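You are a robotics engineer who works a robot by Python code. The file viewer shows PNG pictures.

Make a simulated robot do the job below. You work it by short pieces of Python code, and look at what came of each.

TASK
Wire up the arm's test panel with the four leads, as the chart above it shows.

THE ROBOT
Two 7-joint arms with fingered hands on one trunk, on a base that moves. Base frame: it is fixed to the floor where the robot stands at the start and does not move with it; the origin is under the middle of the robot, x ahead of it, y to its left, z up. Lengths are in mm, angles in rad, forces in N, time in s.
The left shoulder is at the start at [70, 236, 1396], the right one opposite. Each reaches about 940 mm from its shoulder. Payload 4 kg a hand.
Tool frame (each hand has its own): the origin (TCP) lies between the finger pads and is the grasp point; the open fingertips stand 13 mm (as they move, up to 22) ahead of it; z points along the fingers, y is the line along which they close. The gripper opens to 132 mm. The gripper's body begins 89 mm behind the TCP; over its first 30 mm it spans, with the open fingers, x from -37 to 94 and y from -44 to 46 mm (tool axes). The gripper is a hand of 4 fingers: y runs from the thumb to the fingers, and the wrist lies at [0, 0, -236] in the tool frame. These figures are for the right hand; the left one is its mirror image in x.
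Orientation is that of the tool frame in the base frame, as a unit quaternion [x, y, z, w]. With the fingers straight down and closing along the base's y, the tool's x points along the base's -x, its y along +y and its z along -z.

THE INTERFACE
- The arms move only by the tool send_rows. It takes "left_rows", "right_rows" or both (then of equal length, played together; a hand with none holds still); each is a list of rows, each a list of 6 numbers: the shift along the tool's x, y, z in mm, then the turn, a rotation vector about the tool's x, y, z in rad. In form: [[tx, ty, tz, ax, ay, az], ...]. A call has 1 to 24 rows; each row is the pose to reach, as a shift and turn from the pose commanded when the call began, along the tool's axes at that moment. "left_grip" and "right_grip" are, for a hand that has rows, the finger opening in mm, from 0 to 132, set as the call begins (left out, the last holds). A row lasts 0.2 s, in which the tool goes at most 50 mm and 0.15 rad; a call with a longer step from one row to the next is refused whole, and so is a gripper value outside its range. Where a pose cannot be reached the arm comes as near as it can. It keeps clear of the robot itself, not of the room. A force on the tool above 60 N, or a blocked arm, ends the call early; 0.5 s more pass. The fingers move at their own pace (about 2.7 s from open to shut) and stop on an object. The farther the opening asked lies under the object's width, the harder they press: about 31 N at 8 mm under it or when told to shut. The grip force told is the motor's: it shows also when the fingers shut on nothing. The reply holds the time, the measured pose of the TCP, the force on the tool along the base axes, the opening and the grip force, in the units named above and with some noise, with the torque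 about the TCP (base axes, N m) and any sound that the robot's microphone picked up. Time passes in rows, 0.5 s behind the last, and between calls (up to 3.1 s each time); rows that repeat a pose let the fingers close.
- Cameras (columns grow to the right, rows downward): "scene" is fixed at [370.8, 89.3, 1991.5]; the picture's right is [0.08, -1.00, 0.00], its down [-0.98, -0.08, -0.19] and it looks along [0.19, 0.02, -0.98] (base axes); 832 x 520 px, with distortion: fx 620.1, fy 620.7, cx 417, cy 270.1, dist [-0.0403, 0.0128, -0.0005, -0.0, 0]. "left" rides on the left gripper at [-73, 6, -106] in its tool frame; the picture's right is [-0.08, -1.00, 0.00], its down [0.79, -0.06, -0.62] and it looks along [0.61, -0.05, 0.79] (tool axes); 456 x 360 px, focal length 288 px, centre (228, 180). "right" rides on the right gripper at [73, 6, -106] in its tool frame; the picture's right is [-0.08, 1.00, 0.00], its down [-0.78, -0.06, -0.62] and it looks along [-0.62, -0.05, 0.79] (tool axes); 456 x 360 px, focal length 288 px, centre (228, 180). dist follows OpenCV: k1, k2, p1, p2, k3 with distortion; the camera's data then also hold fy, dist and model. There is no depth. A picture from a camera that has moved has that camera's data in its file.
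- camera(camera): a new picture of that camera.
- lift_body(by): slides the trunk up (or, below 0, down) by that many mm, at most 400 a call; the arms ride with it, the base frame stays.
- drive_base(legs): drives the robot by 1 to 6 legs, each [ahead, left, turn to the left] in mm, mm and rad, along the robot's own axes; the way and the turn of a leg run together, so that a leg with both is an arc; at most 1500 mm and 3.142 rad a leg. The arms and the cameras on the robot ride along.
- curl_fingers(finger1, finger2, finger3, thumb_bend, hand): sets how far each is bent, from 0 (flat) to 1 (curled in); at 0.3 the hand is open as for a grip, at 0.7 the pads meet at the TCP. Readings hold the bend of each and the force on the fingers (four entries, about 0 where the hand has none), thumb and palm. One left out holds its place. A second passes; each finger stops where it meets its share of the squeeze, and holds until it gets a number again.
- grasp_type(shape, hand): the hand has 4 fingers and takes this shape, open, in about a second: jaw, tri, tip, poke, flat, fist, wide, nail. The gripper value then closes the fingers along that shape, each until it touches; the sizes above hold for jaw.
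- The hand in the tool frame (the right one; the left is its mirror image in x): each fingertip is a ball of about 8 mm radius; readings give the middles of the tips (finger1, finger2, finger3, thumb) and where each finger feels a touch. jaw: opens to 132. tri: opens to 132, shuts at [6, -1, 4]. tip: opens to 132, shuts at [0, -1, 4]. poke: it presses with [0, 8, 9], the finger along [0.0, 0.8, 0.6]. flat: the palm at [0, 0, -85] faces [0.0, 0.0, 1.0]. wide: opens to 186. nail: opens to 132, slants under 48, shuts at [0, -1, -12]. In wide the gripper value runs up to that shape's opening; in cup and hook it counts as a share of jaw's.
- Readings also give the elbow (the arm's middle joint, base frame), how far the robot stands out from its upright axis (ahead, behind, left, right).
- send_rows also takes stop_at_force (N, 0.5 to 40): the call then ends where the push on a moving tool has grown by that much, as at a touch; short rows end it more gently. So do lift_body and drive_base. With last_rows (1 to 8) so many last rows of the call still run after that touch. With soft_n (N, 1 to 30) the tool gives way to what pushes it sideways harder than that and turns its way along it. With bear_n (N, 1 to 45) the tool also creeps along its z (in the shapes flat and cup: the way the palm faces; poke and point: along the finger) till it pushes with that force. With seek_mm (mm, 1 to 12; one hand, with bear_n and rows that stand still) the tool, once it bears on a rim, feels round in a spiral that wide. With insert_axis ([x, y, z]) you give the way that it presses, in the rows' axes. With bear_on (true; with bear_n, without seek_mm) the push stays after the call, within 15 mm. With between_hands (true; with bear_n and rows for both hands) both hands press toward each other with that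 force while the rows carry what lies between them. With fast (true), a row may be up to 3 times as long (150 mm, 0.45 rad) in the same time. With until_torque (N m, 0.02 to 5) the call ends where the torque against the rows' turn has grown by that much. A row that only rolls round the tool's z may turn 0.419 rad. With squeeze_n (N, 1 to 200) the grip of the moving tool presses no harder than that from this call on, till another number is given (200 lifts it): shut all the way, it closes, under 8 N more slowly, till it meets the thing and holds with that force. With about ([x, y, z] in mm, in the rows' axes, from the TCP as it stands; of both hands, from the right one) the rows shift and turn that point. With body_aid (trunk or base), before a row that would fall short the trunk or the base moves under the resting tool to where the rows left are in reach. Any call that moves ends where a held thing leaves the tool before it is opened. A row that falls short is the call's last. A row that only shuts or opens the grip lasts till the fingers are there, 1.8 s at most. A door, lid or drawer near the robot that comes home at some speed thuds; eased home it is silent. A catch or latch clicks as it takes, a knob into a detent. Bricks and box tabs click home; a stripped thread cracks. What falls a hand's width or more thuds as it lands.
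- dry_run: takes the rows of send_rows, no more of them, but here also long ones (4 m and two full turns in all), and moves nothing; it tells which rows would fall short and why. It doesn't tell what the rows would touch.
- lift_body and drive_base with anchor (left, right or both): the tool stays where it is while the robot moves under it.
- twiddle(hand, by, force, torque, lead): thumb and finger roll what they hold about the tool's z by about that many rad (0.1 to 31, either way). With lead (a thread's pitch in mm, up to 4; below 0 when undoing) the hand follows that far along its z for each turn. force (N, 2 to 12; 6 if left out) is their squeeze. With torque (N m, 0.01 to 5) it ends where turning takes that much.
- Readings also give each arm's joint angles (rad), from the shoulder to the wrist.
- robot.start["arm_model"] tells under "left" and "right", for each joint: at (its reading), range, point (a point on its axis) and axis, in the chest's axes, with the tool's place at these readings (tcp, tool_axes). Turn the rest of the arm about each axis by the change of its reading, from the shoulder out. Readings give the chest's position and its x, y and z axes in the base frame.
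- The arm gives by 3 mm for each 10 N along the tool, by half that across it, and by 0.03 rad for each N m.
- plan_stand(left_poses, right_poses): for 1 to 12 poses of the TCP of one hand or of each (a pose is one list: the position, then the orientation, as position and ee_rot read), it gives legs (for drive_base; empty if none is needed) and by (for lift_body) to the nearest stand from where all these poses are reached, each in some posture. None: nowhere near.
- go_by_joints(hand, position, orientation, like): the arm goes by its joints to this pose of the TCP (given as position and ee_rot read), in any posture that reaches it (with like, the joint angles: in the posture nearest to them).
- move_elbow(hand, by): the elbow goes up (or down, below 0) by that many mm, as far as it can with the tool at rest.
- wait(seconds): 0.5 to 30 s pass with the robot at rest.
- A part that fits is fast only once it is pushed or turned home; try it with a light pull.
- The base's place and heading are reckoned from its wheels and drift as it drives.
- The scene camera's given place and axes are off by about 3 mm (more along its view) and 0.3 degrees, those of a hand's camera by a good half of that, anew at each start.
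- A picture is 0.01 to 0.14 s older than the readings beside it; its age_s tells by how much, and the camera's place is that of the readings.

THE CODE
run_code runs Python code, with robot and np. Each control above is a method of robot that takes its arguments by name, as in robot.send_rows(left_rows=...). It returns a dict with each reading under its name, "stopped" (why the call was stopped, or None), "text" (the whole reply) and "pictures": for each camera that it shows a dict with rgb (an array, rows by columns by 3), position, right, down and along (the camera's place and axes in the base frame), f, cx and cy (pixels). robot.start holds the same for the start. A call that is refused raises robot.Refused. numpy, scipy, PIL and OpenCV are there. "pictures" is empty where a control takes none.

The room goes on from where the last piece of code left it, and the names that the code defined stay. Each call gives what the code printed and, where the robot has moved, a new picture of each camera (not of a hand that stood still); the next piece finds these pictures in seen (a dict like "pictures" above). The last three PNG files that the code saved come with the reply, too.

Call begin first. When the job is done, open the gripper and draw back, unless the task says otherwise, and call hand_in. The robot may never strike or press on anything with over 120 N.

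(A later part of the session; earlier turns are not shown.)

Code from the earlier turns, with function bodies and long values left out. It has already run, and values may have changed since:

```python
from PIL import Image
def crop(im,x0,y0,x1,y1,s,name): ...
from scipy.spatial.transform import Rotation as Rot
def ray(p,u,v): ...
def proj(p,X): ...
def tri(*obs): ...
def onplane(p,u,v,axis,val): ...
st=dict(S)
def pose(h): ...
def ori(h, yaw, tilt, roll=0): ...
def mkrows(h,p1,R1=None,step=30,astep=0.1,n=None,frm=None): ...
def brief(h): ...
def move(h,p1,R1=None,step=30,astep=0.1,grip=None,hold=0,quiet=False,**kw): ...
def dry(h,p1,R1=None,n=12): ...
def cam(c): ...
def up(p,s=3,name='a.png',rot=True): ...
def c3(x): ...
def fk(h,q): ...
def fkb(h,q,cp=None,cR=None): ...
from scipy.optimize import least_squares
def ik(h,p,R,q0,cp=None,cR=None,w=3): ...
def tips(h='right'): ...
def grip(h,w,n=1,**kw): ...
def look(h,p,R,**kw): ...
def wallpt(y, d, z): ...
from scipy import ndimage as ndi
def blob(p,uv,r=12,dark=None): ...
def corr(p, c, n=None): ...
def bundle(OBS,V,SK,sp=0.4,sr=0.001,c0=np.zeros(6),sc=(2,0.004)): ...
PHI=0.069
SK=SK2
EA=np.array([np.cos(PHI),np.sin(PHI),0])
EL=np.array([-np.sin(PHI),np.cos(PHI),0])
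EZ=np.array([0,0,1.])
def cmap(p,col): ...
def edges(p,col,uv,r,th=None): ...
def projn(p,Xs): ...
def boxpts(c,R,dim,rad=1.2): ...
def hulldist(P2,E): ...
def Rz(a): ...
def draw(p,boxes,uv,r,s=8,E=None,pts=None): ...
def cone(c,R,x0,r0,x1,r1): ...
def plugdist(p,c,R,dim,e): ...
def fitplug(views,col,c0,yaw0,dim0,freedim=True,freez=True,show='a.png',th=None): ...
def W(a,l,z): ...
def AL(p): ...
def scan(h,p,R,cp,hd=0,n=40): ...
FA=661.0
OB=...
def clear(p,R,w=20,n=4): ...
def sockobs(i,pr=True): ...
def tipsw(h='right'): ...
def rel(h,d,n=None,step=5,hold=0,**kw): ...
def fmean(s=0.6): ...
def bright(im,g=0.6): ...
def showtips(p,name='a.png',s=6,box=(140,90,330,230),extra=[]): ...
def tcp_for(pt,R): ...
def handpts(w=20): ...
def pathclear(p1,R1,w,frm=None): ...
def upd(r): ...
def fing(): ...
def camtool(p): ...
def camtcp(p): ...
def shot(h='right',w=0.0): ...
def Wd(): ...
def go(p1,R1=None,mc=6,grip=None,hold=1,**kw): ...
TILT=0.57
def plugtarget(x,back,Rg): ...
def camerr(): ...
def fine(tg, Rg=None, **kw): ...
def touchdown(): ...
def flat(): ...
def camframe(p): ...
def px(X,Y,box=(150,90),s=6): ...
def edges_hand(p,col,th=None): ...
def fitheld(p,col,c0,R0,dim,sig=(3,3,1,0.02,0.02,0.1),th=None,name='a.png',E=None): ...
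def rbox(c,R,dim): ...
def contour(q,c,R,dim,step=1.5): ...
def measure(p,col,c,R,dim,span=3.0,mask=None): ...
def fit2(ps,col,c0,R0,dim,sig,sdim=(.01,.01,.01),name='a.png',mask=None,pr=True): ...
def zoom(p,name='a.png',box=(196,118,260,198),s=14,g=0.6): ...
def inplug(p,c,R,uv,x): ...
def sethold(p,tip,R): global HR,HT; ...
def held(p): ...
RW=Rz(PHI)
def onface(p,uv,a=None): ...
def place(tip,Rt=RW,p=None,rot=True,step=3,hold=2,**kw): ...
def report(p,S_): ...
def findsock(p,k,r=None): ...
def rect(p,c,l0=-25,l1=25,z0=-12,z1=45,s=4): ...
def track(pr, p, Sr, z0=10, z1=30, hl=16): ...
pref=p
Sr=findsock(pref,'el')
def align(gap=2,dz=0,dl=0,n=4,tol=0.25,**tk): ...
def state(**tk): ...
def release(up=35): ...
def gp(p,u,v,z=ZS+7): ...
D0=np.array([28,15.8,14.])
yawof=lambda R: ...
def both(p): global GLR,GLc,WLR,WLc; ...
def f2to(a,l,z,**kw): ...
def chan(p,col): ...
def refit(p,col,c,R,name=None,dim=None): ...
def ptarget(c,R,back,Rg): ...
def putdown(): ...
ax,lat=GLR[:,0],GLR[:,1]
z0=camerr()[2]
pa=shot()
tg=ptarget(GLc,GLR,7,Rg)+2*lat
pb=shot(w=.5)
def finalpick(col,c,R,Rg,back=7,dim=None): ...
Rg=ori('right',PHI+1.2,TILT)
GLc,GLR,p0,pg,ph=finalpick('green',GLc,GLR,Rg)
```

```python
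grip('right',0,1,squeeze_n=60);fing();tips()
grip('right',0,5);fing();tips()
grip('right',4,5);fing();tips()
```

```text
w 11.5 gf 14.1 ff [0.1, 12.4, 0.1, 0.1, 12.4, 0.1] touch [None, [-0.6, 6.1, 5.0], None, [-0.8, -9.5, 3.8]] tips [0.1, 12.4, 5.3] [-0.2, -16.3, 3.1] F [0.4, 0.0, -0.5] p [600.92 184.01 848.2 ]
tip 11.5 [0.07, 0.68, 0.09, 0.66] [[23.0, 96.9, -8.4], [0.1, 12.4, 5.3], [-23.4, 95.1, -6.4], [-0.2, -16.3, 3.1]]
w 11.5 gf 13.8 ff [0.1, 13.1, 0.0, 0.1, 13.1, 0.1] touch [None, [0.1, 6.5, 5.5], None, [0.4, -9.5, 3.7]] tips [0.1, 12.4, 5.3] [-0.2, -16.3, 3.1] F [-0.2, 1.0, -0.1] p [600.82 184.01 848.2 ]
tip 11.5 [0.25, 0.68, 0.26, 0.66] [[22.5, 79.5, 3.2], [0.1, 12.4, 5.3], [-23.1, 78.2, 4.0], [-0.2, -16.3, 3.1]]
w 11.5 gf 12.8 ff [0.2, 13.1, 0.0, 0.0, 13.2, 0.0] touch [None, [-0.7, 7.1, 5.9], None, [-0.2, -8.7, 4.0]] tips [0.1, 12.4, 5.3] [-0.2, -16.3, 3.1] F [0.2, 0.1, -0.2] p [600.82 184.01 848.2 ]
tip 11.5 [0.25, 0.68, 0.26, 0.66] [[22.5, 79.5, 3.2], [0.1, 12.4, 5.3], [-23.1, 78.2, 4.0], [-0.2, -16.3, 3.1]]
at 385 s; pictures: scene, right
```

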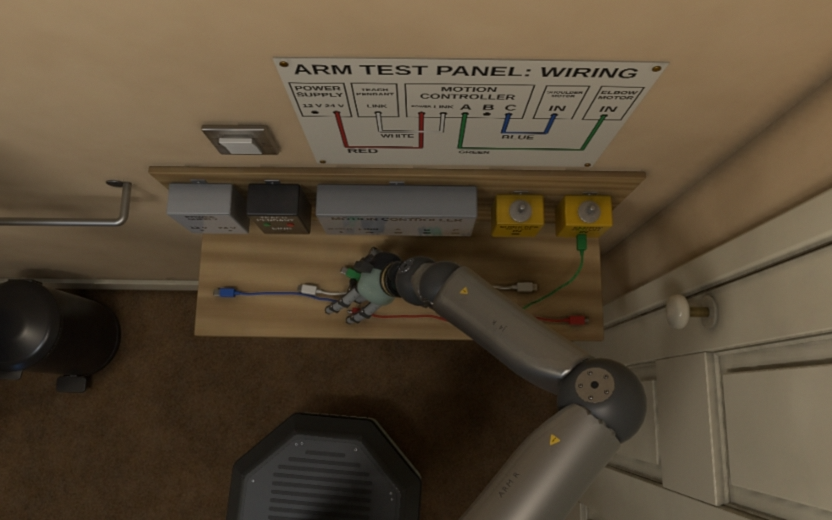

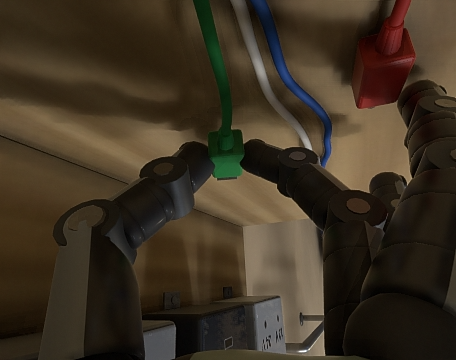

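```python
flat();flat()
go(W(585,165,885),ori('right',PHI+0.9,TILT),step=10,astep=0.05)
go(W(595,115,930),ori('right',PHI+0.3,TILT),step=10,astep=0.05)
go(W(605,104,935),ori('right',PHI+0.04,TILT),step=10,astep=0.05)
fing();ph=shot(w=.5);zoom(ph,'b.png')
```

```text
[23.6, 103.5, -13.1] [-22.9, 102.2, -12.8]
[23.6, 103.5, -13.1] [-22.9, 102.2, -12.8]
at [584.37 165.   886.3 ] err [-0.63  0.    1.3 ] aerr 0.002 F [-0.5 -0.5  0.3] gf 13.0 clr (19.9, 'thk3', 'ctrl') J [ 1.6  0.9 -2.1  2.  -0.5 -0.2 -0. ]
at [595.63 116.21 929.1 ] err [ 0.63  1.21 -0.9 ] aerr 0.005 F [-0.7  0.7  0.4] gf 13.1 clr (35.6, 'thk2', 'ctrl') J [ 1.7  0.9 -2.1  2.1 -0.8 -0.5  0.7]
at [605.32 102.71 935.7 ] err [ 0.32 -1.29  0.7 ] aerr 0.003 F [ 0.9 -0.1 -0.3] gf 12.7 clr (37.5, 'sp', 'ctrl') J [ 1.7  0.8 -2.   2.1 -0.9 -0.6  1.1]
w 106.9 gf 12.7 ff [0.0, 12.4, 0.0, 0.1, 12.4, 0.0] touch [None, [0.9, 7.5, 5.0], None, [0.1, -8.7, 4.1]] tips [0.1, 12.4, 5.3] [-0.2, -16.3, 3.1] F [0.9, -0.1, -0.3] p [605.32 102.71 935.7 ]
at 395 s; pictures: scene, right, b.png
```

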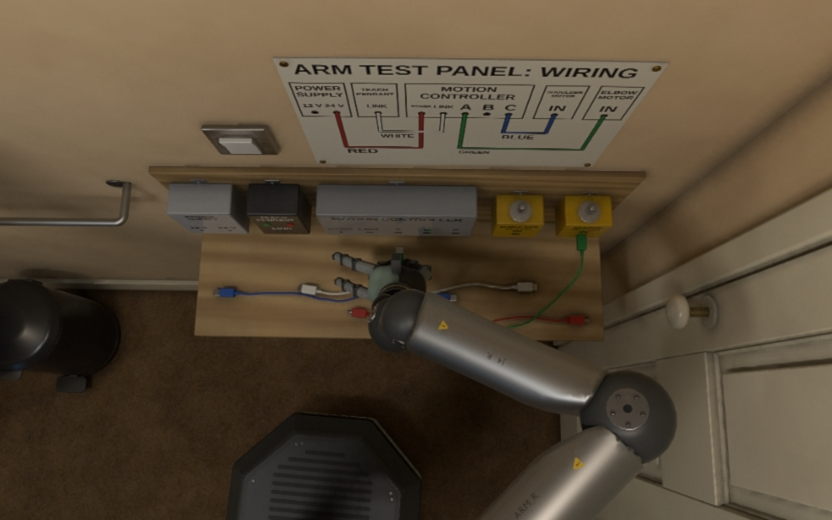

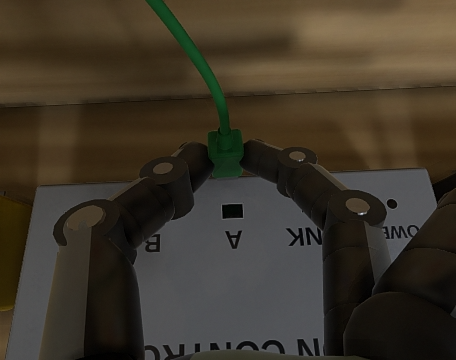

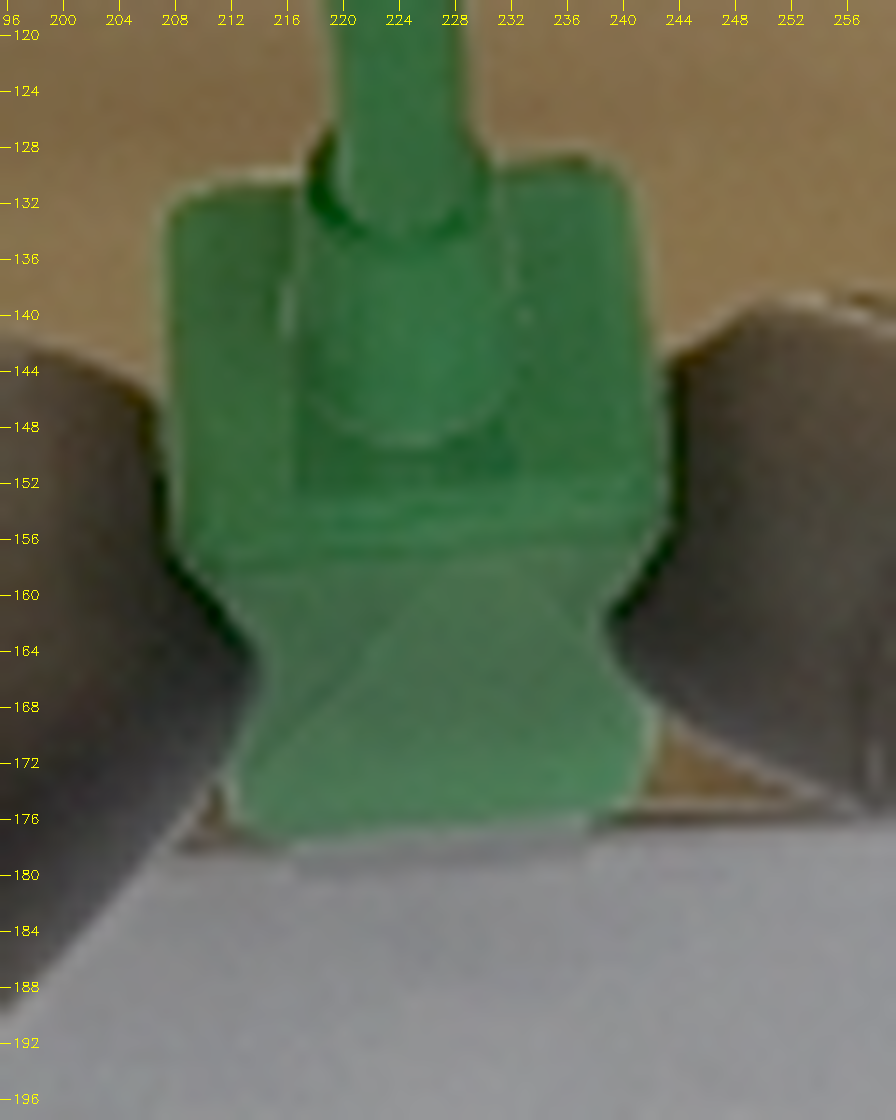

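```python
def holdfit(p0,c,R,ph,E,nose,NL=25.,NW=12.,NH=8.,dim=None,name='a.png'):
    # start from the lying pose seen in p0; refine with outline points E (and nose top corners) picked in ph
    dim=D0 if dim is None else dim
    q0,o0,R0=camframe(p0);q,o,Rc=camframe(ph);c1=o+Rc@R0.T@(c-o0);R1=Rc@R0.T@R;E=np.array(E,float)
    sig=np.array([1,3,1.5,.06,.05,.12,.4,.4])
    def un(x):return c1+R1@x[:3],R1@Rot.from_rotvec(x[3:6]).as_matrix(),dim+[0,x[6],x[7]]
    def f(x):
        cc,RR,d=un(x);r=hulldist(projn(q,rbox(cc,RR,d)),E)/0.3
        if nose:r=np.r_[r,(projn(q,cc+np.array([[NL,-NW/2,NH/2],[NL,NW/2,NH/2]])@RR.T)-nose).ravel()/0.4]
        return np.r_[r,x/sig]
    s=least_squares(f,np.zeros(8),x_scale=sig);cc,RR,d=un(s.x)
    print('shift',s.x[:3],'rot',s.x[3:6]*1000,'dim',d,'res',s.fun[:-8].round(1))
    sethold(ph,cc+RR@[NL,0,0],RR);t,Rt=ph['tcp'];print('tip in tool',Rt.T@(cc+RR@[NL,0,0]-t),'plug rot in world',Rot.from_matrix(RW.T@RR).as_rotvec()*1000)
    if name:Image.fromarray(draw(q,[(cc,RR,d),(cc+RR@[(NL+14)/2,0,0],RR,[NL-14,NW,NH])],(228,156),36,s=12,E=E)).save(name)
holdfit(p0,GLc,GLR,ph,[(207.3,136),(207.6,145),(241.2,134),(242.5,143),(212,130.7),(236,128.9),(216,177.4),(237,175.6),(211.7,174.5),(241.8,172)],[(216.5,180.1),(237.3,178.6)])
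def touchface(k,dz=-13):
    global pref,Sr
    p=shot();Sx=findsock(p,k);report(p,Sx)
    place(Sx-10*EA+dz*EZ,step=5)
    p=shot(w=.6);Sx=findsock(p,k);report(p,Sx)
    place(Sx-4*EA+dz*EZ,p=p)
    rel('right',10*EA,step=0.5,stop_at_force=2);f=fmean()
    for i in range(4):
        p=shot();report(p,Sx)
        if f@EA<-1.5:break
        rel('right',0.7*EA,n=1);f=fmean()
    pref=p;Sr=findsock(p,k);report(p,Sr);zoom(p,'b.png',box=(190,120,270,230),s=10)
touchface('A')
```

```text
shift [ 0.2   0.04 -0.13] rot [-33.59  -7.62  11.78] dim [28.   15.86 13.71] res [-0.6  0.3 -0.7  0.4 -0.  -0.1 -0.  -0.5  0.4  0.5  0.  -0.   0.  -0.4]
tip in tool [-24.24  -2.71  24.88] plug rot in world [-33.36  -6.19 -10.79]
A [661.   104.46 944.76] area 109
tip-socket (a,l,z) [-22.72  -2.21 -17.29] rot mrad [-33.36  -6.19 -10.79] F [0.2, -0.4, -0.7]
A [661.   102.91 944.58] area 110
tip-socket (a,l,z) [ -8.8   -0.21 -13.48] rot mrad [-0.81  4.58 -2.6 ] F [0.6, -0.6, 0.1]
  >> stopped in row 11 (right hand): the force on the tool changed by as much as was asked; the commanded pose now lies on the row's line, as far along as the tool got
tip-socket (a,l,z) [ -1.56  -0.03 -12.23] rot mrad [-0.94 -2.32 -2.86] F [-0.7, -0.4, 0.0]
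tip-socket (a,l,z) [ -1.56  -0.03 -12.23] rot mrad [-0.94 -2.33 -2.87] F [-0.7, 0.3, 0.7]
tip-socket (a,l,z) [ -1.32  -0.29 -11.84] rot mrad [-0.75 -1.61 -2.5 ] F [-3.2, 0.6, 0.7]
no socket
Traceback (most recent call last):
  File "code74", line 29, in <module>
    touchface('A')
    ~~~~~~~~~^^^^^
  File "code74", line 28, in touchface
    pref=p;Sr=findsock(p,k);report(p,Sr);zoom(p,'b.png',box=(190,120,270,230),s=10)
                            ~~~~~~^^^^^^
  File "code47", line 19, in report
    t,R=held(p);print('tip-socket (a,l,z)',AL(t)-AL(S_),'rot mrad',Rot.from_matrix(RW.T@R).as_rotvec()*1000,'F',st['right_wrist_force'])
                                                 ~~^^^^
  File "code21", line 4, in AL
    def AL(p):return np.array([p@EA,p@EL,p[2]])
                               ~^~~
ValueError: matmul: Input operand 0 does not have enough dimensions (has 0, gufunc core with signature (n?,k),(k,m?)->(n?,m?) requires 1)
at 403 s; pictures: scene, right, a.png
```

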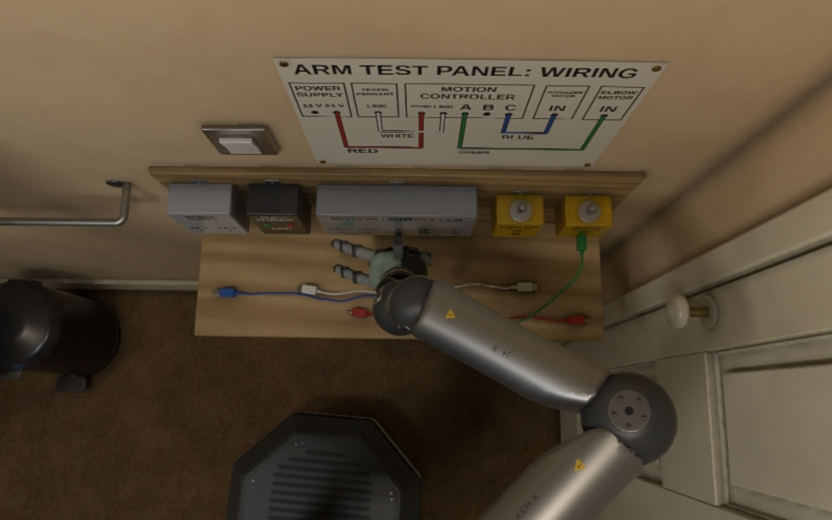

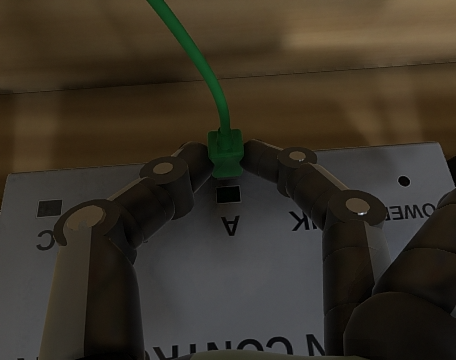

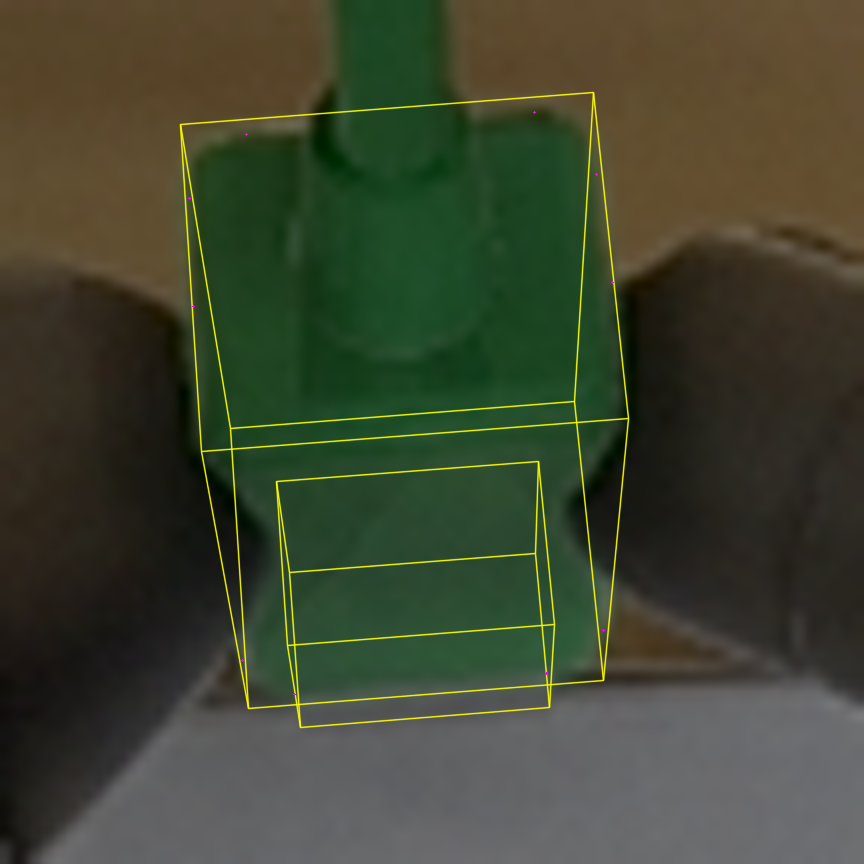

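```python
SS={'A':(13,9),'C':(13,9),'sh':(13,9),'el':(13,9),'LINK':(13,5.6),'pend':(13,5.6),'POWER':(6.5,6.5),'24V':(6.5,6.5)}
def findsock(p,k,c=None):
    c=(SK[k]+(FA-SK[k]@EA)*EA) if c is None else c
    for mg in (4,2.5,1.8,1.8):
        hw,hh=SS[k][0]/2+mg,SS[k][1]/2+mg
        g=rect(p,c,-hw,hw,-hh,hh,8).astype(float).mean(2)
        ls=np.arange(-hw,hw,1/8);zs=np.arange(hh,-hh,-1/8)
        lo=np.percentile(g,10);hi=np.percentile(g,92 if k=='pend' else 80)
        m=g<(lo+hi)/2 if k!='pend' else g<lo+0.45*(hi-lo)
        L,n=ndi.label(m);cy,cx=np.array(g.shape)//2;ids=L[cy-12:cy+12,cx-12:cx+12];m=ndi.binary_fill_holes(L==np.bincount(ids[ids>0]).argmax())
        yy,xx=np.nonzero(m);c=c+ls[xx].mean()*EL+zs[yy].mean()*EZ
    print(k,AL(c),'size',(np.ptp(xx)+1)/8,(np.ptp(yy)+1)/8,'area',m.sum()/64);return c
def fixdepth(p,force=2.):
    global HT
    q,o,Rc=camframe(p);t=o+Rc@HT;top=t+4*EZ;s=(FA-o@EA)/((top-o)@EA);new=o+(top-o)*s-4*EZ
    print('depth corr',AL(new-t));HT=Rc.T@(new-o)
pref=shot();Sr=findsock(pref,'A');fixdepth(pref);report(pref,Sr)
rel('right',-4*EA,step=2,hold=1)
rel('right',(Sr[2]-held(pref)[0][2])*EZ,step=3,hold=1)
TK=dict(z0=9,z1=26,hl=12)
p,S_=align(dz=-0.2,tol=0.4,**TK);zoom(p,box=(190,120,270,230),s=10)
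```

```text
A [661.   102.33 945.2 ] size 13.5 9.375 area 115.890625
depth corr [ 1.32  0.01 -0.47]
tip-socket (a,l,z) [  0.     0.3  -12.93] rot mrad [-0.75 -1.61 -2.5 ] F [-3.2, 0.6, 0.7]
0.96 tip-socket (a,l,z) [-2.73  0.54 -0.73] rot mrad [-0.53 -4.65 -2.39] F [-0.7, -0.1, 0.8]
0.94 tip-socket (a,l,z) [-1.05  0.15  0.19] rot mrad [ 0.51 -3.72 -2.24] F [-0.3, -0.7, -0.4]
0.95 tip-socket (a,l,z) [-1.04  0.07 -0.59] rot mrad [-2.1  -2.73 -2.9 ] F [0.2, -0.1, -1.7]
0.95 tip-socket (a,l,z) [-3.18  0.01  0.1 ] rot mrad [-2.18 -2.34 -2.6 ] F [0.0, 0.1, 0.2]
0.94 tip-socket (a,l,z) [-0.44 -0.29 -0.09] rot mrad [ 0.82 -3.83 -2.12] F [1.0, -0.7, -0.7]
at 409 s; pictures: scene, right, a.png
```

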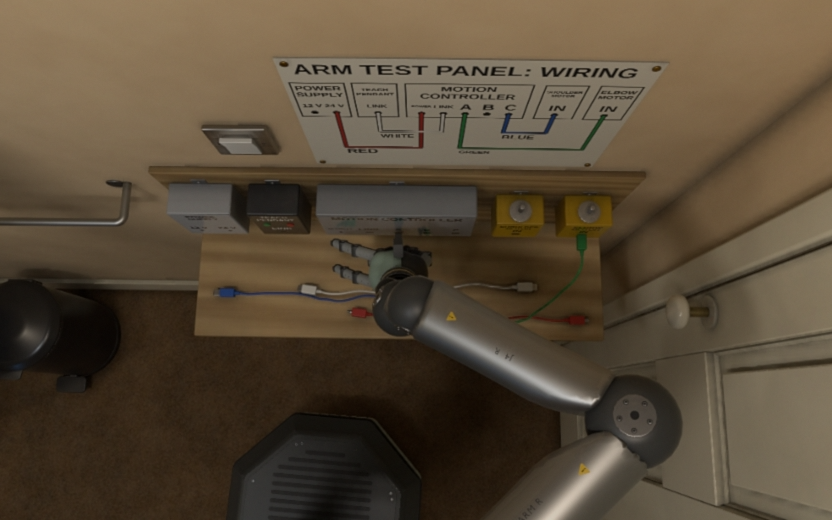

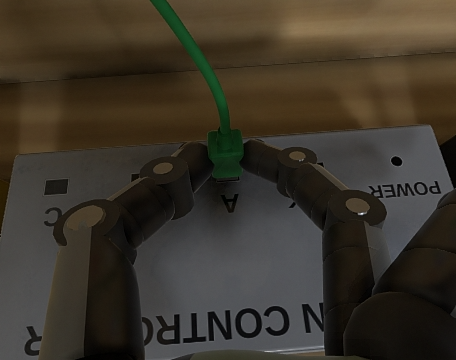

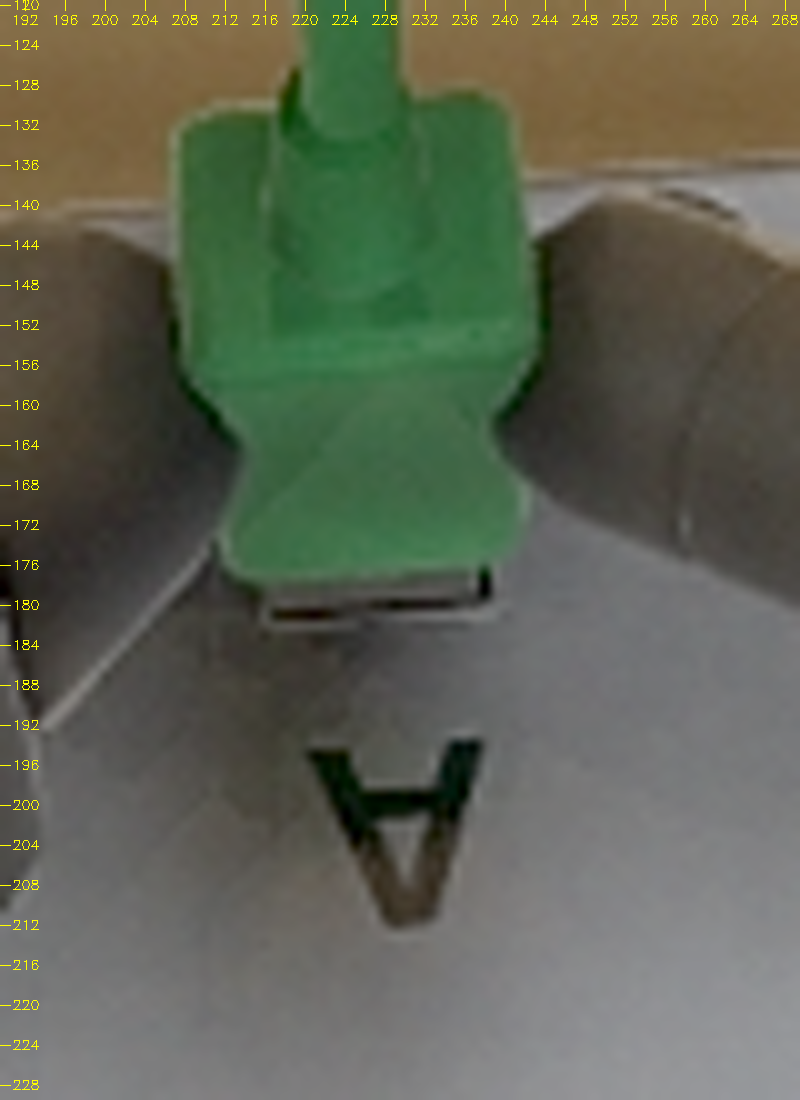

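```python
SN=[]
_u=upd
def upd(r):
    for l in r['text'].split('\n'):
        if l.startswith('heard'):SN.append(l)
    return _u(r)
def push(n=12,fmax=17,stp=1.5):
    SN.clear();extra=0
    for i in range(n):
        rel('right',stp*EA,n=2);p=state(**TK);f=np.array(st['right_wrist_force'])
        ff=st['right_finger forces']
        if ff[0]>1 or ff[2]>1:print('spare finger touches',ff,st.get('right_touch'));break
        if f@EA<-fmax or np.linalg.norm(f)>fmax+3:break
        if SN:
            extra+=1
            if extra>2 or (extra>1 and f@EA<-12):break
    fing();zoom(p,box=(190,120,270,230),s=10);return p
rel('right',0.35*EL,n=1)
rel('right',6*EA,step=0.5,stop_at_force=4);p=state(**TK)
zoom(p,'b.png',box=(190,120,270,230),s=10)
if (held(p)[0]@EA-FA)>1.5:p=push()
```

```text
0.91 tip-socket (a,l,z) [ 4.61 -0.09  0.1 ] rot mrad [-2.13 -1.55 -1.29] F [-2.4, -0.4, -0.7]
0.91 tip-socket (a,l,z) [5.02 0.16 0.45] rot mrad [-2.46 -1.21 -1.82] F [-2.2, -0.7, 0.5]
0.91 tip-socket (a,l,z) [ 6.16 -0.06 -0.13] rot mrad [ 0.65 -2.94 -1.93] F [-4.0, -0.1, -0.4]
0.92 tip-socket (a,l,z) [ 7.2  -0.06  0.47] rot mrad [-0.98 -2.47 -0.14] F [-2.4, 0.0, 0.0]
0.91 tip-socket (a,l,z) [ 8.85 -0.17  0.33] rot mrad [ 0.43 -0.98 -1.02] F [-4.9, 0.2, -0.4]
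0.9 tip-socket (a,l,z) [9.32 0.02 0.32] rot mrad [-0.07  0.73  0.78] F [-6.5, -1.5, -0.1]
0.9 tip-socket (a,l,z) [ 9.49 -0.19  0.38] rot mrad [-1.92  1.55 -1.74] F [-8.0, -0.9, 0.3]
0.89 tip-socket (a,l,z) [9.47 0.04 0.43] rot mrad [-1.04  2.39 -0.44] F [-9.0, -0.9, 1.1]
0.88 tip-socket (a,l,z) [ 9.78 -0.11  0.55] rot mrad [-0.94  3.78  0.08] F [-10.1, -1.0, 1.0]
0.87 tip-socket (a,l,z) [11.73 -0.16  0.06] rot mrad [-1.43  4.48  1.28] F [-13.0, -1.2, 1.1]
  >> heard: snap
0.85 tip-socket (a,l,z) [15.29  0.13  0.12] rot mrad [-0.9   3.4  -0.48] F [-9.0, -0.4, -0.2]
0.84 tip-socket (a,l,z) [15.53  0.08 -0.07] rot mrad [-0.92  4.35 -0.16] F [-12.5, -0.7, 0.6]
w 106.7 gf 12.9 ff [0.1, 13.4, 0.1, 0.1, 13.1, 0.0] touch [None, [-0.2, 6.8, 5.7], None, [0.5, -8.7, 4.5]] tips [0.1, 12.4, 5.3] [-0.2, -16.3, 3.1] F [-12.5, -0.7, 0.6] p [641.63 104.51 953.6 ]
at 427 s; pictures: scene, right, b.png, a.png
```

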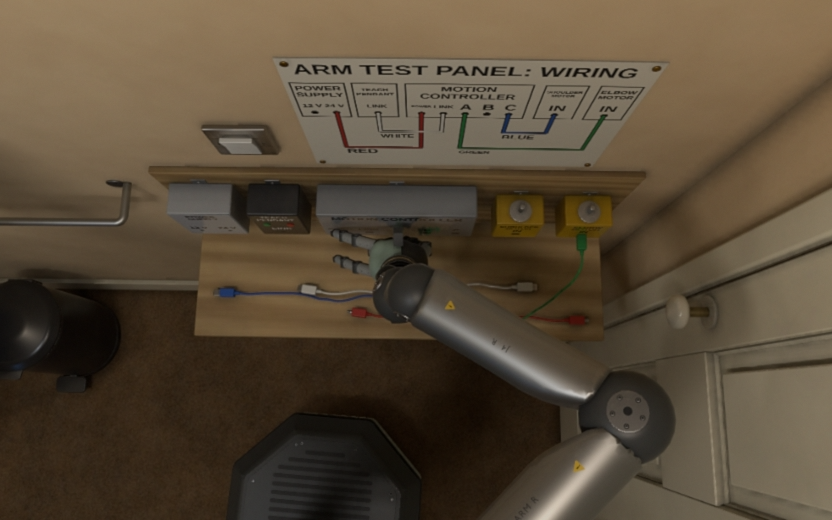

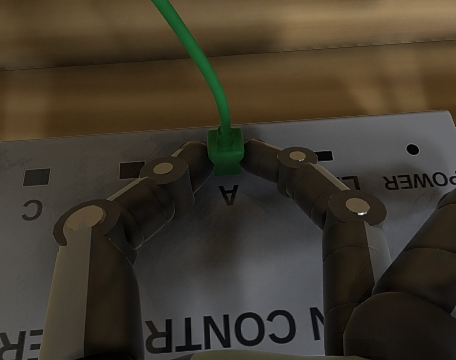

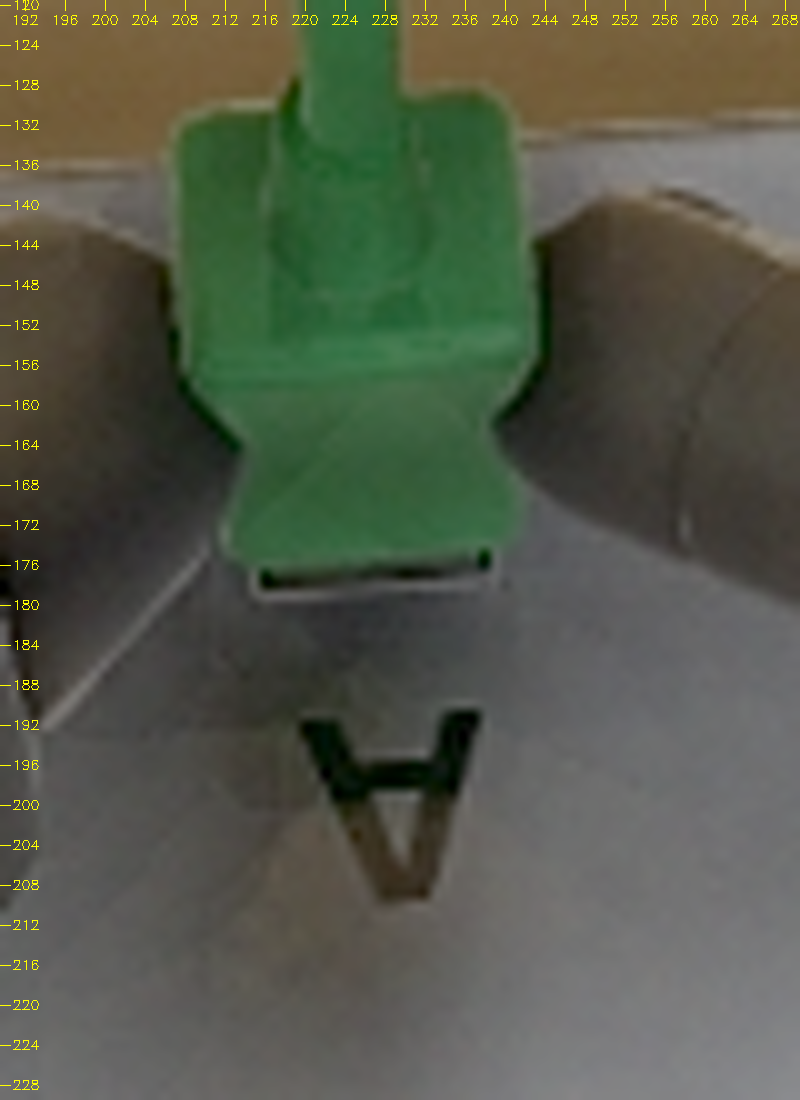

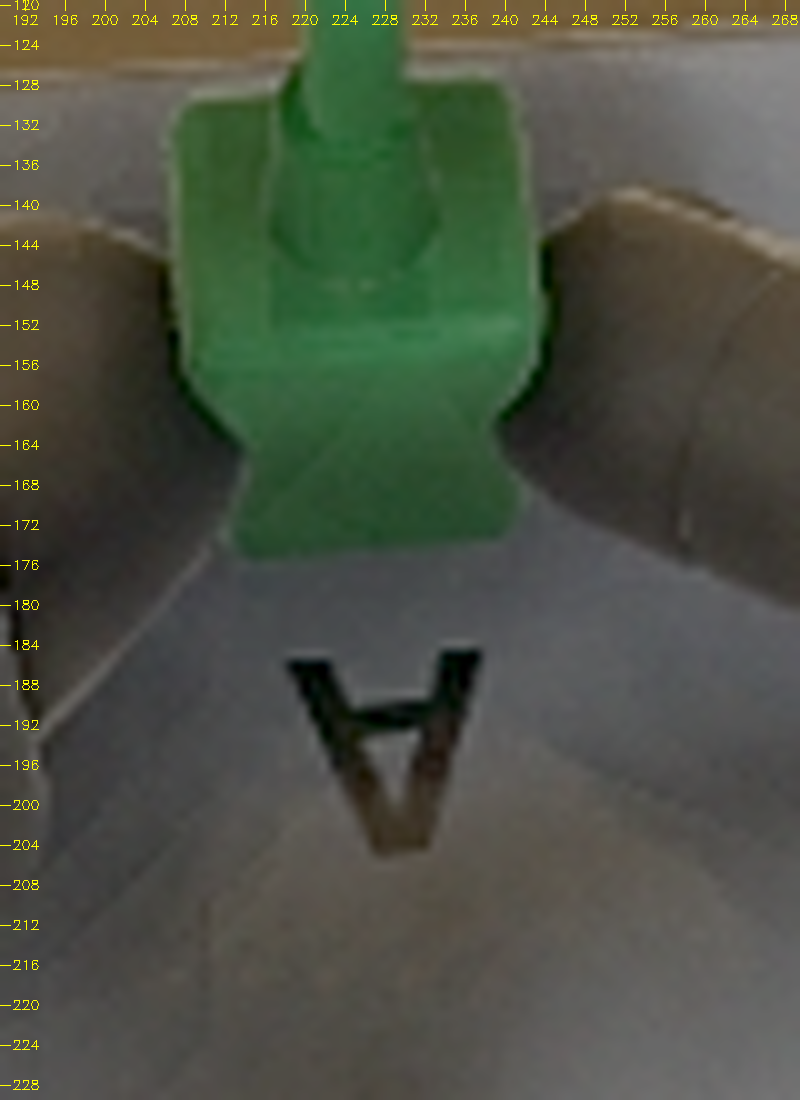

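```python
def pulltest(fp=2.5):
    for i in range(10):
        rel('right',-1.5*EA,n=2);p=state(**TK);f=np.array(st['right_wrist_force'])
        if f@EA>fp:break
    rel('right',2.5*EA,n=2);print(fmean())
pulltest();release()
OB['p_A']=([622,94,938],[661,113,953])
go(W(560,130,1010),ori('right',PHI-0.2,0.35),step=15,grip=70)
pa=shot(w=.5)
go(W(480,230,1000),ori('right',PHI-0.7,0.25),step=25)
pb=shot(w=.5);up(pa,2,'a.png',False);up(pb,3,'b.png',False)
```

```text
0.83 tip-socket (a,l,z) [15.38  0.1  -0.11] rot mrad [-0.8   3.65 -0.27] F [-8.5, -0.8, 0.5]
0.85 tip-socket (a,l,z) [15.16  0.12 -0.06] rot mrad [-0.51  2.28 -0.65] F [-6.2, 0.0, -0.3]
0.84 tip-socket (a,l,z) [15.39  0.13 -0.11] rot mrad [ 0.72  1.   -1.8 ] F [-3.2, 0.3, -0.7]
0.86 tip-socket (a,l,z) [15.18  0.06  0.04] rot mrad [ 0.68 -0.43 -2.59] F [-1.2, 0.8, -1.5]
0.85 tip-socket (a,l,z) [14.73 -0.05  0.15] rot mrad [ 0.14 -4.52 -2.08] F [1.0, 1.0, -2.2]
0.86 tip-socket (a,l,z) [14.32 -0.03  0.14] rot mrad [-0.18 -5.93 -2.41] F [4.4, 0.6, -1.2]
[-0.6  1.7 -0.8]
w 30.8 gf 0.1 ff [0.1, 0.2, 0.0, 0.0, 0.0, 0.0] touch None tips [-0.2, 23.3, 4.7] [0.3, -24.7, 4.2] F [0.1, -0.4, 0.5] p [639.86 104.93 955.5 ]
[0.0, 0.8, -0.1]
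at [ 558.14  132.23 1012.9 ] err [-1.86  2.23  2.9 ] aerr 0.007 F [-1.  -0.7  0.1] gf 0.1 clr (22.4, 'sp', 'ctrl') J [ 2.   0.6 -2.   2.2 -1.3 -0.2  1.6]
at [480.34 227.72 999.6 ] err [ 0.34 -2.28 -0.4 ] aerr 0.008 F [ 0.4 -0.2  0.2] gf 0.1 clr (56.4, 'sp', 'ctrl') J [ 2.1  0.2 -2.   2.2 -1.2  0.1  2.5]
at 442 s; pictures: scene, right, a.png, b.png
```

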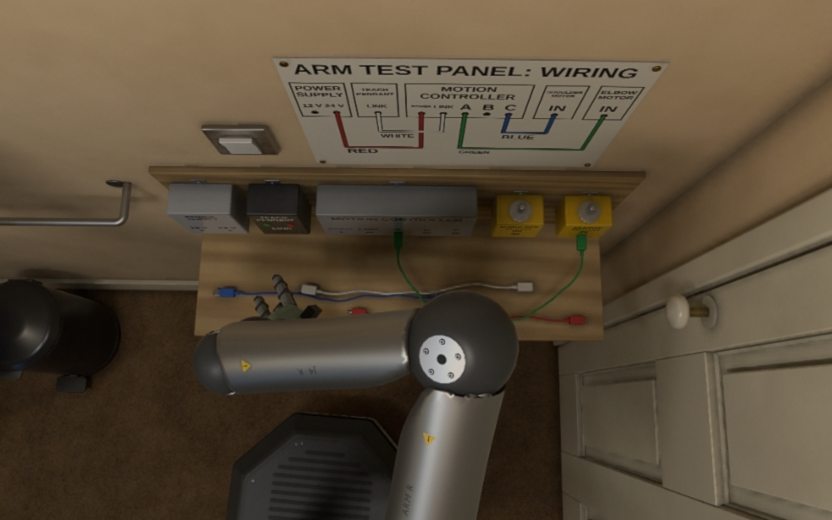

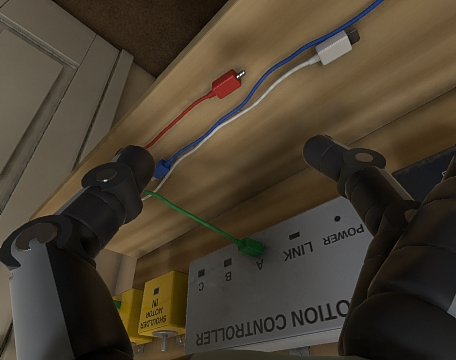

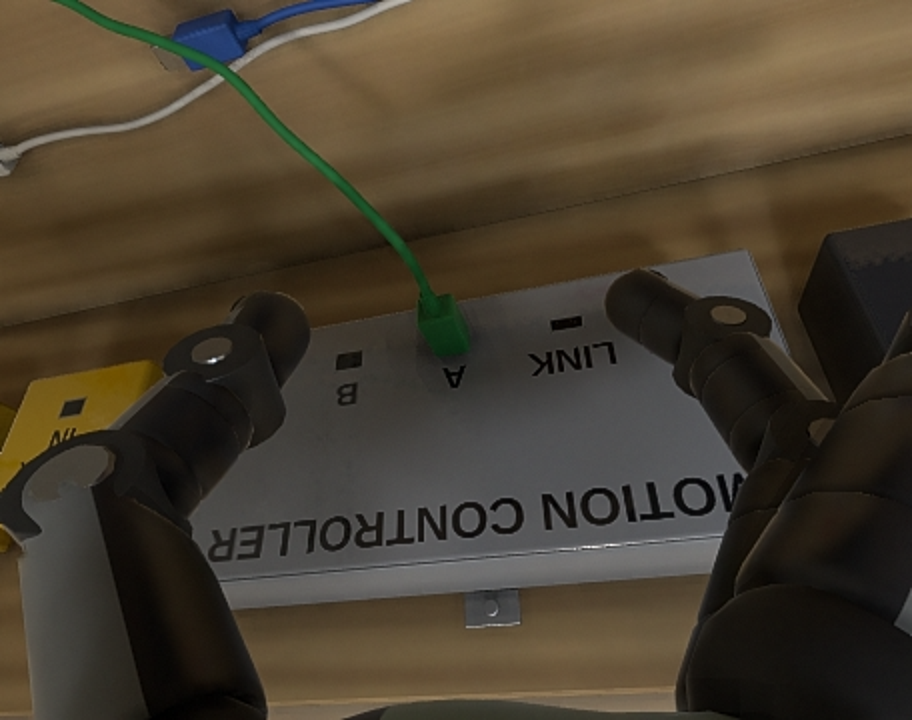

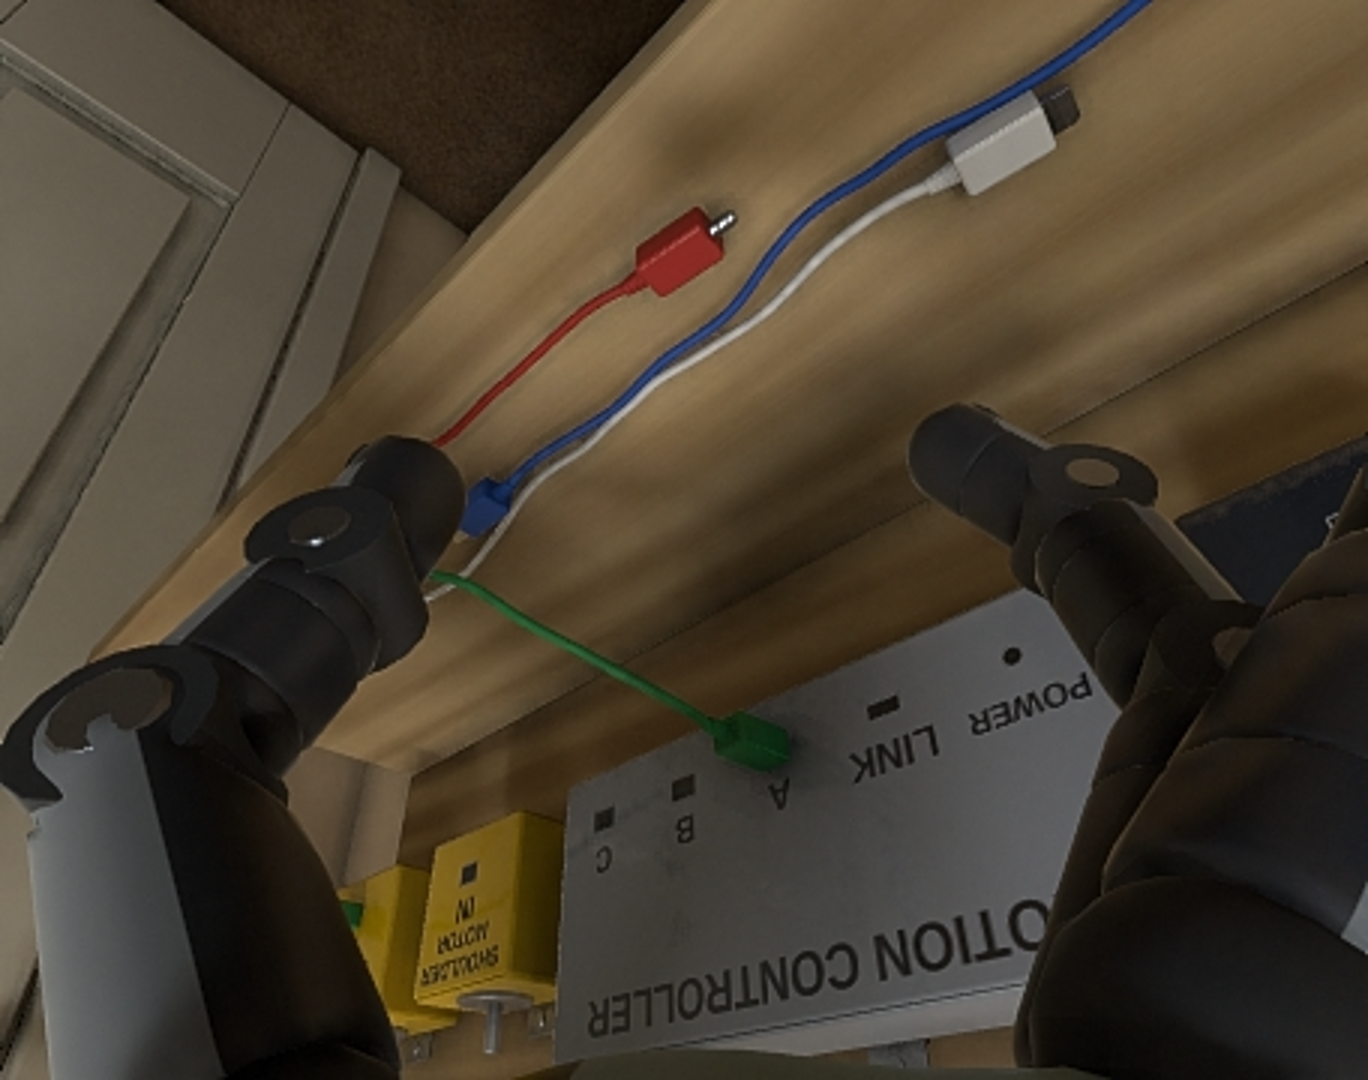

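```python
go(W(540,235,915),ori('right',PHI+0.1,0.1),grip=80)
pa=shot(w=.5);up(pa,3,'a.png',False)
```

```text
at [541.76 234.61 915.7 ] err [ 1.76 -0.39  0.7 ] aerr 0.002 F [-0.9  0.3  0.1] gf 0.0 clr (80.6, 'thk', 'p_A') J [ 1.9  0.2 -2.2  1.9 -1.   0.   1.4]
at 445 s; pictures: scene, right, a.png
```

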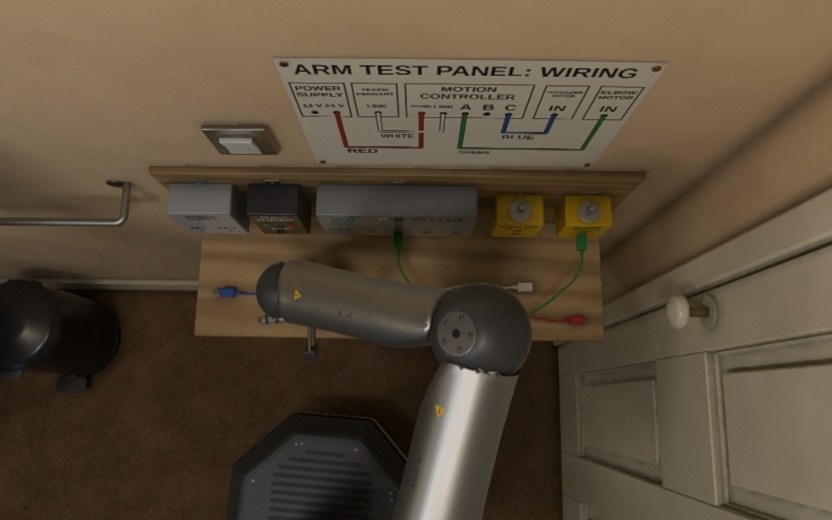

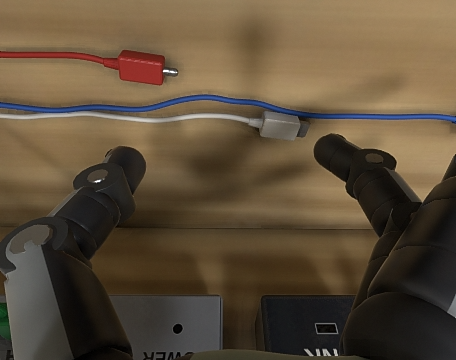

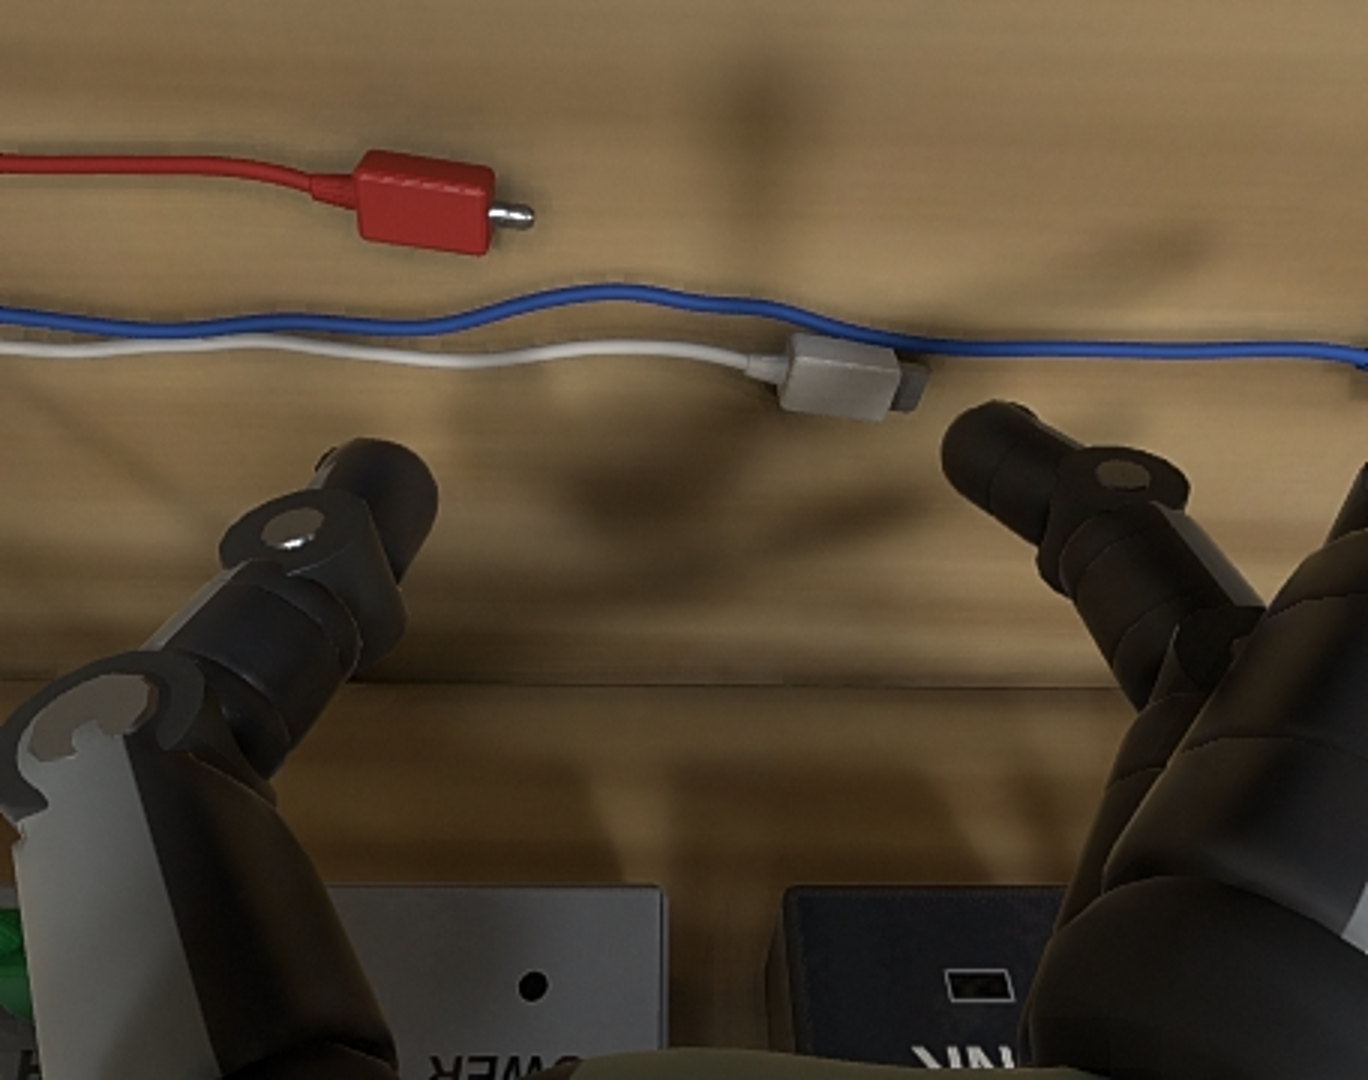

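```python
RLc,RLR=refit(pa,'red',gp(pa,c3(425),c3(202)),Rz(PHI+1.4),None)
WLc,WLR=refit(pa,'white',gp(pa,c3(838),c3(378)),Rz(PHI+1.4),None)
def stagepick(col,c,R,Rg,back=0,w=24):
    tg=ptarget(c,R,back,Rg)
    go(tg+[0,0,20],Rg,step=12,grip=w,hold=2)
    p=shot(w=.5);c,R=refit(p,col,c,R,'a.png')
    fine(ptarget(c,R,back,Rg)+[0,0,18]);fine(ptarget(c,R,back,Rg)+[0,0,3],stop_at_force=3)
    touchdown();grip('right',0,squeeze_n=200);fing();rel('right',[0,0,10],step=4);flat();fing()
Rg=ori('right',PHI+yawof(RLR),0.12)
go(W(530,200,880),ori('right',PHI+1.0,0.12),grip=24)
stagepick('red',RLc,RLR,Rg)
p=shot();up(p,2,'b.png',False)
```

```text
red [533.63 178.23 826.88] yaw 1.436
white [576.89 275.76 826.9 ] yaw 1.426
at [529.03 199.7  879.4 ] err [-0.97 -0.3  -0.6 ] aerr 0.003 F [ 0.3  0.1 -0.8] gf 0.0 clr (51.1, 'thk2', 'p_A') J [ 1.8  0.4 -2.2  1.9 -0.9 -0.   0.4]
at [533.3  177.35 856.1 ] err [ 0.53 -0.46 -0.17] aerr 0.005 F [ 0.4 -0.1 -0.7] gf 0.1 clr (37.6, 'thk', 'shelf') J [ 1.7  0.5 -2.2  1.8 -0.9  0.  -0.2]
red [535.23 179.53 826.88] yaw 1.442
  >> stopped in row 13 (right hand): the force on the tool changed by as much as was asked; the commanded pose now lies on the row's line, as far along as the tool got
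w 24.7 gf 0.1 ff [0.0, 0.1, 0.0, 0.0, 1.8, 0.0] touch [None, None, None, [5.7, -23.9, 14.5]] tips [0.1, 20.0, 4.8] [-0.2, -22.9, 4.4] F [0.3, 0.6, 2.1] p [533.55 178.14 834.5 ]
w 12.6 gf 30.5 ff [0.0, 29.4, 0.0, 0.0, 29.5, 0.0] touch [None, [-0.1, 7.4, 4.4], None, [-0.2, -7.1, 3.0]] tips [-0.1, 13.1, 5.1] [-0.1, -13.6, 2.5] F [0.0, 0.2, 0.2] p [533.05 178.07 834.2 ]
[23.1, 104.1, -15.4] [-23.5, 102.8, -12.8]
w 107.2 gf 28.7 ff [0.1, 29.1, 0.0, 0.0, 29.3, 0.0] touch [None, [0.4, 7.1, 4.2], None, [-0.3, -8.4, 2.7]] tips [-0.1, 13.1, 5.1] [-0.1, -13.6, 2.5] F [-0.1, -0.9, 0.3] p [533.56 178.24 843.8 ]
at 461 s; pictures: scene, right, a.png, b.png
```

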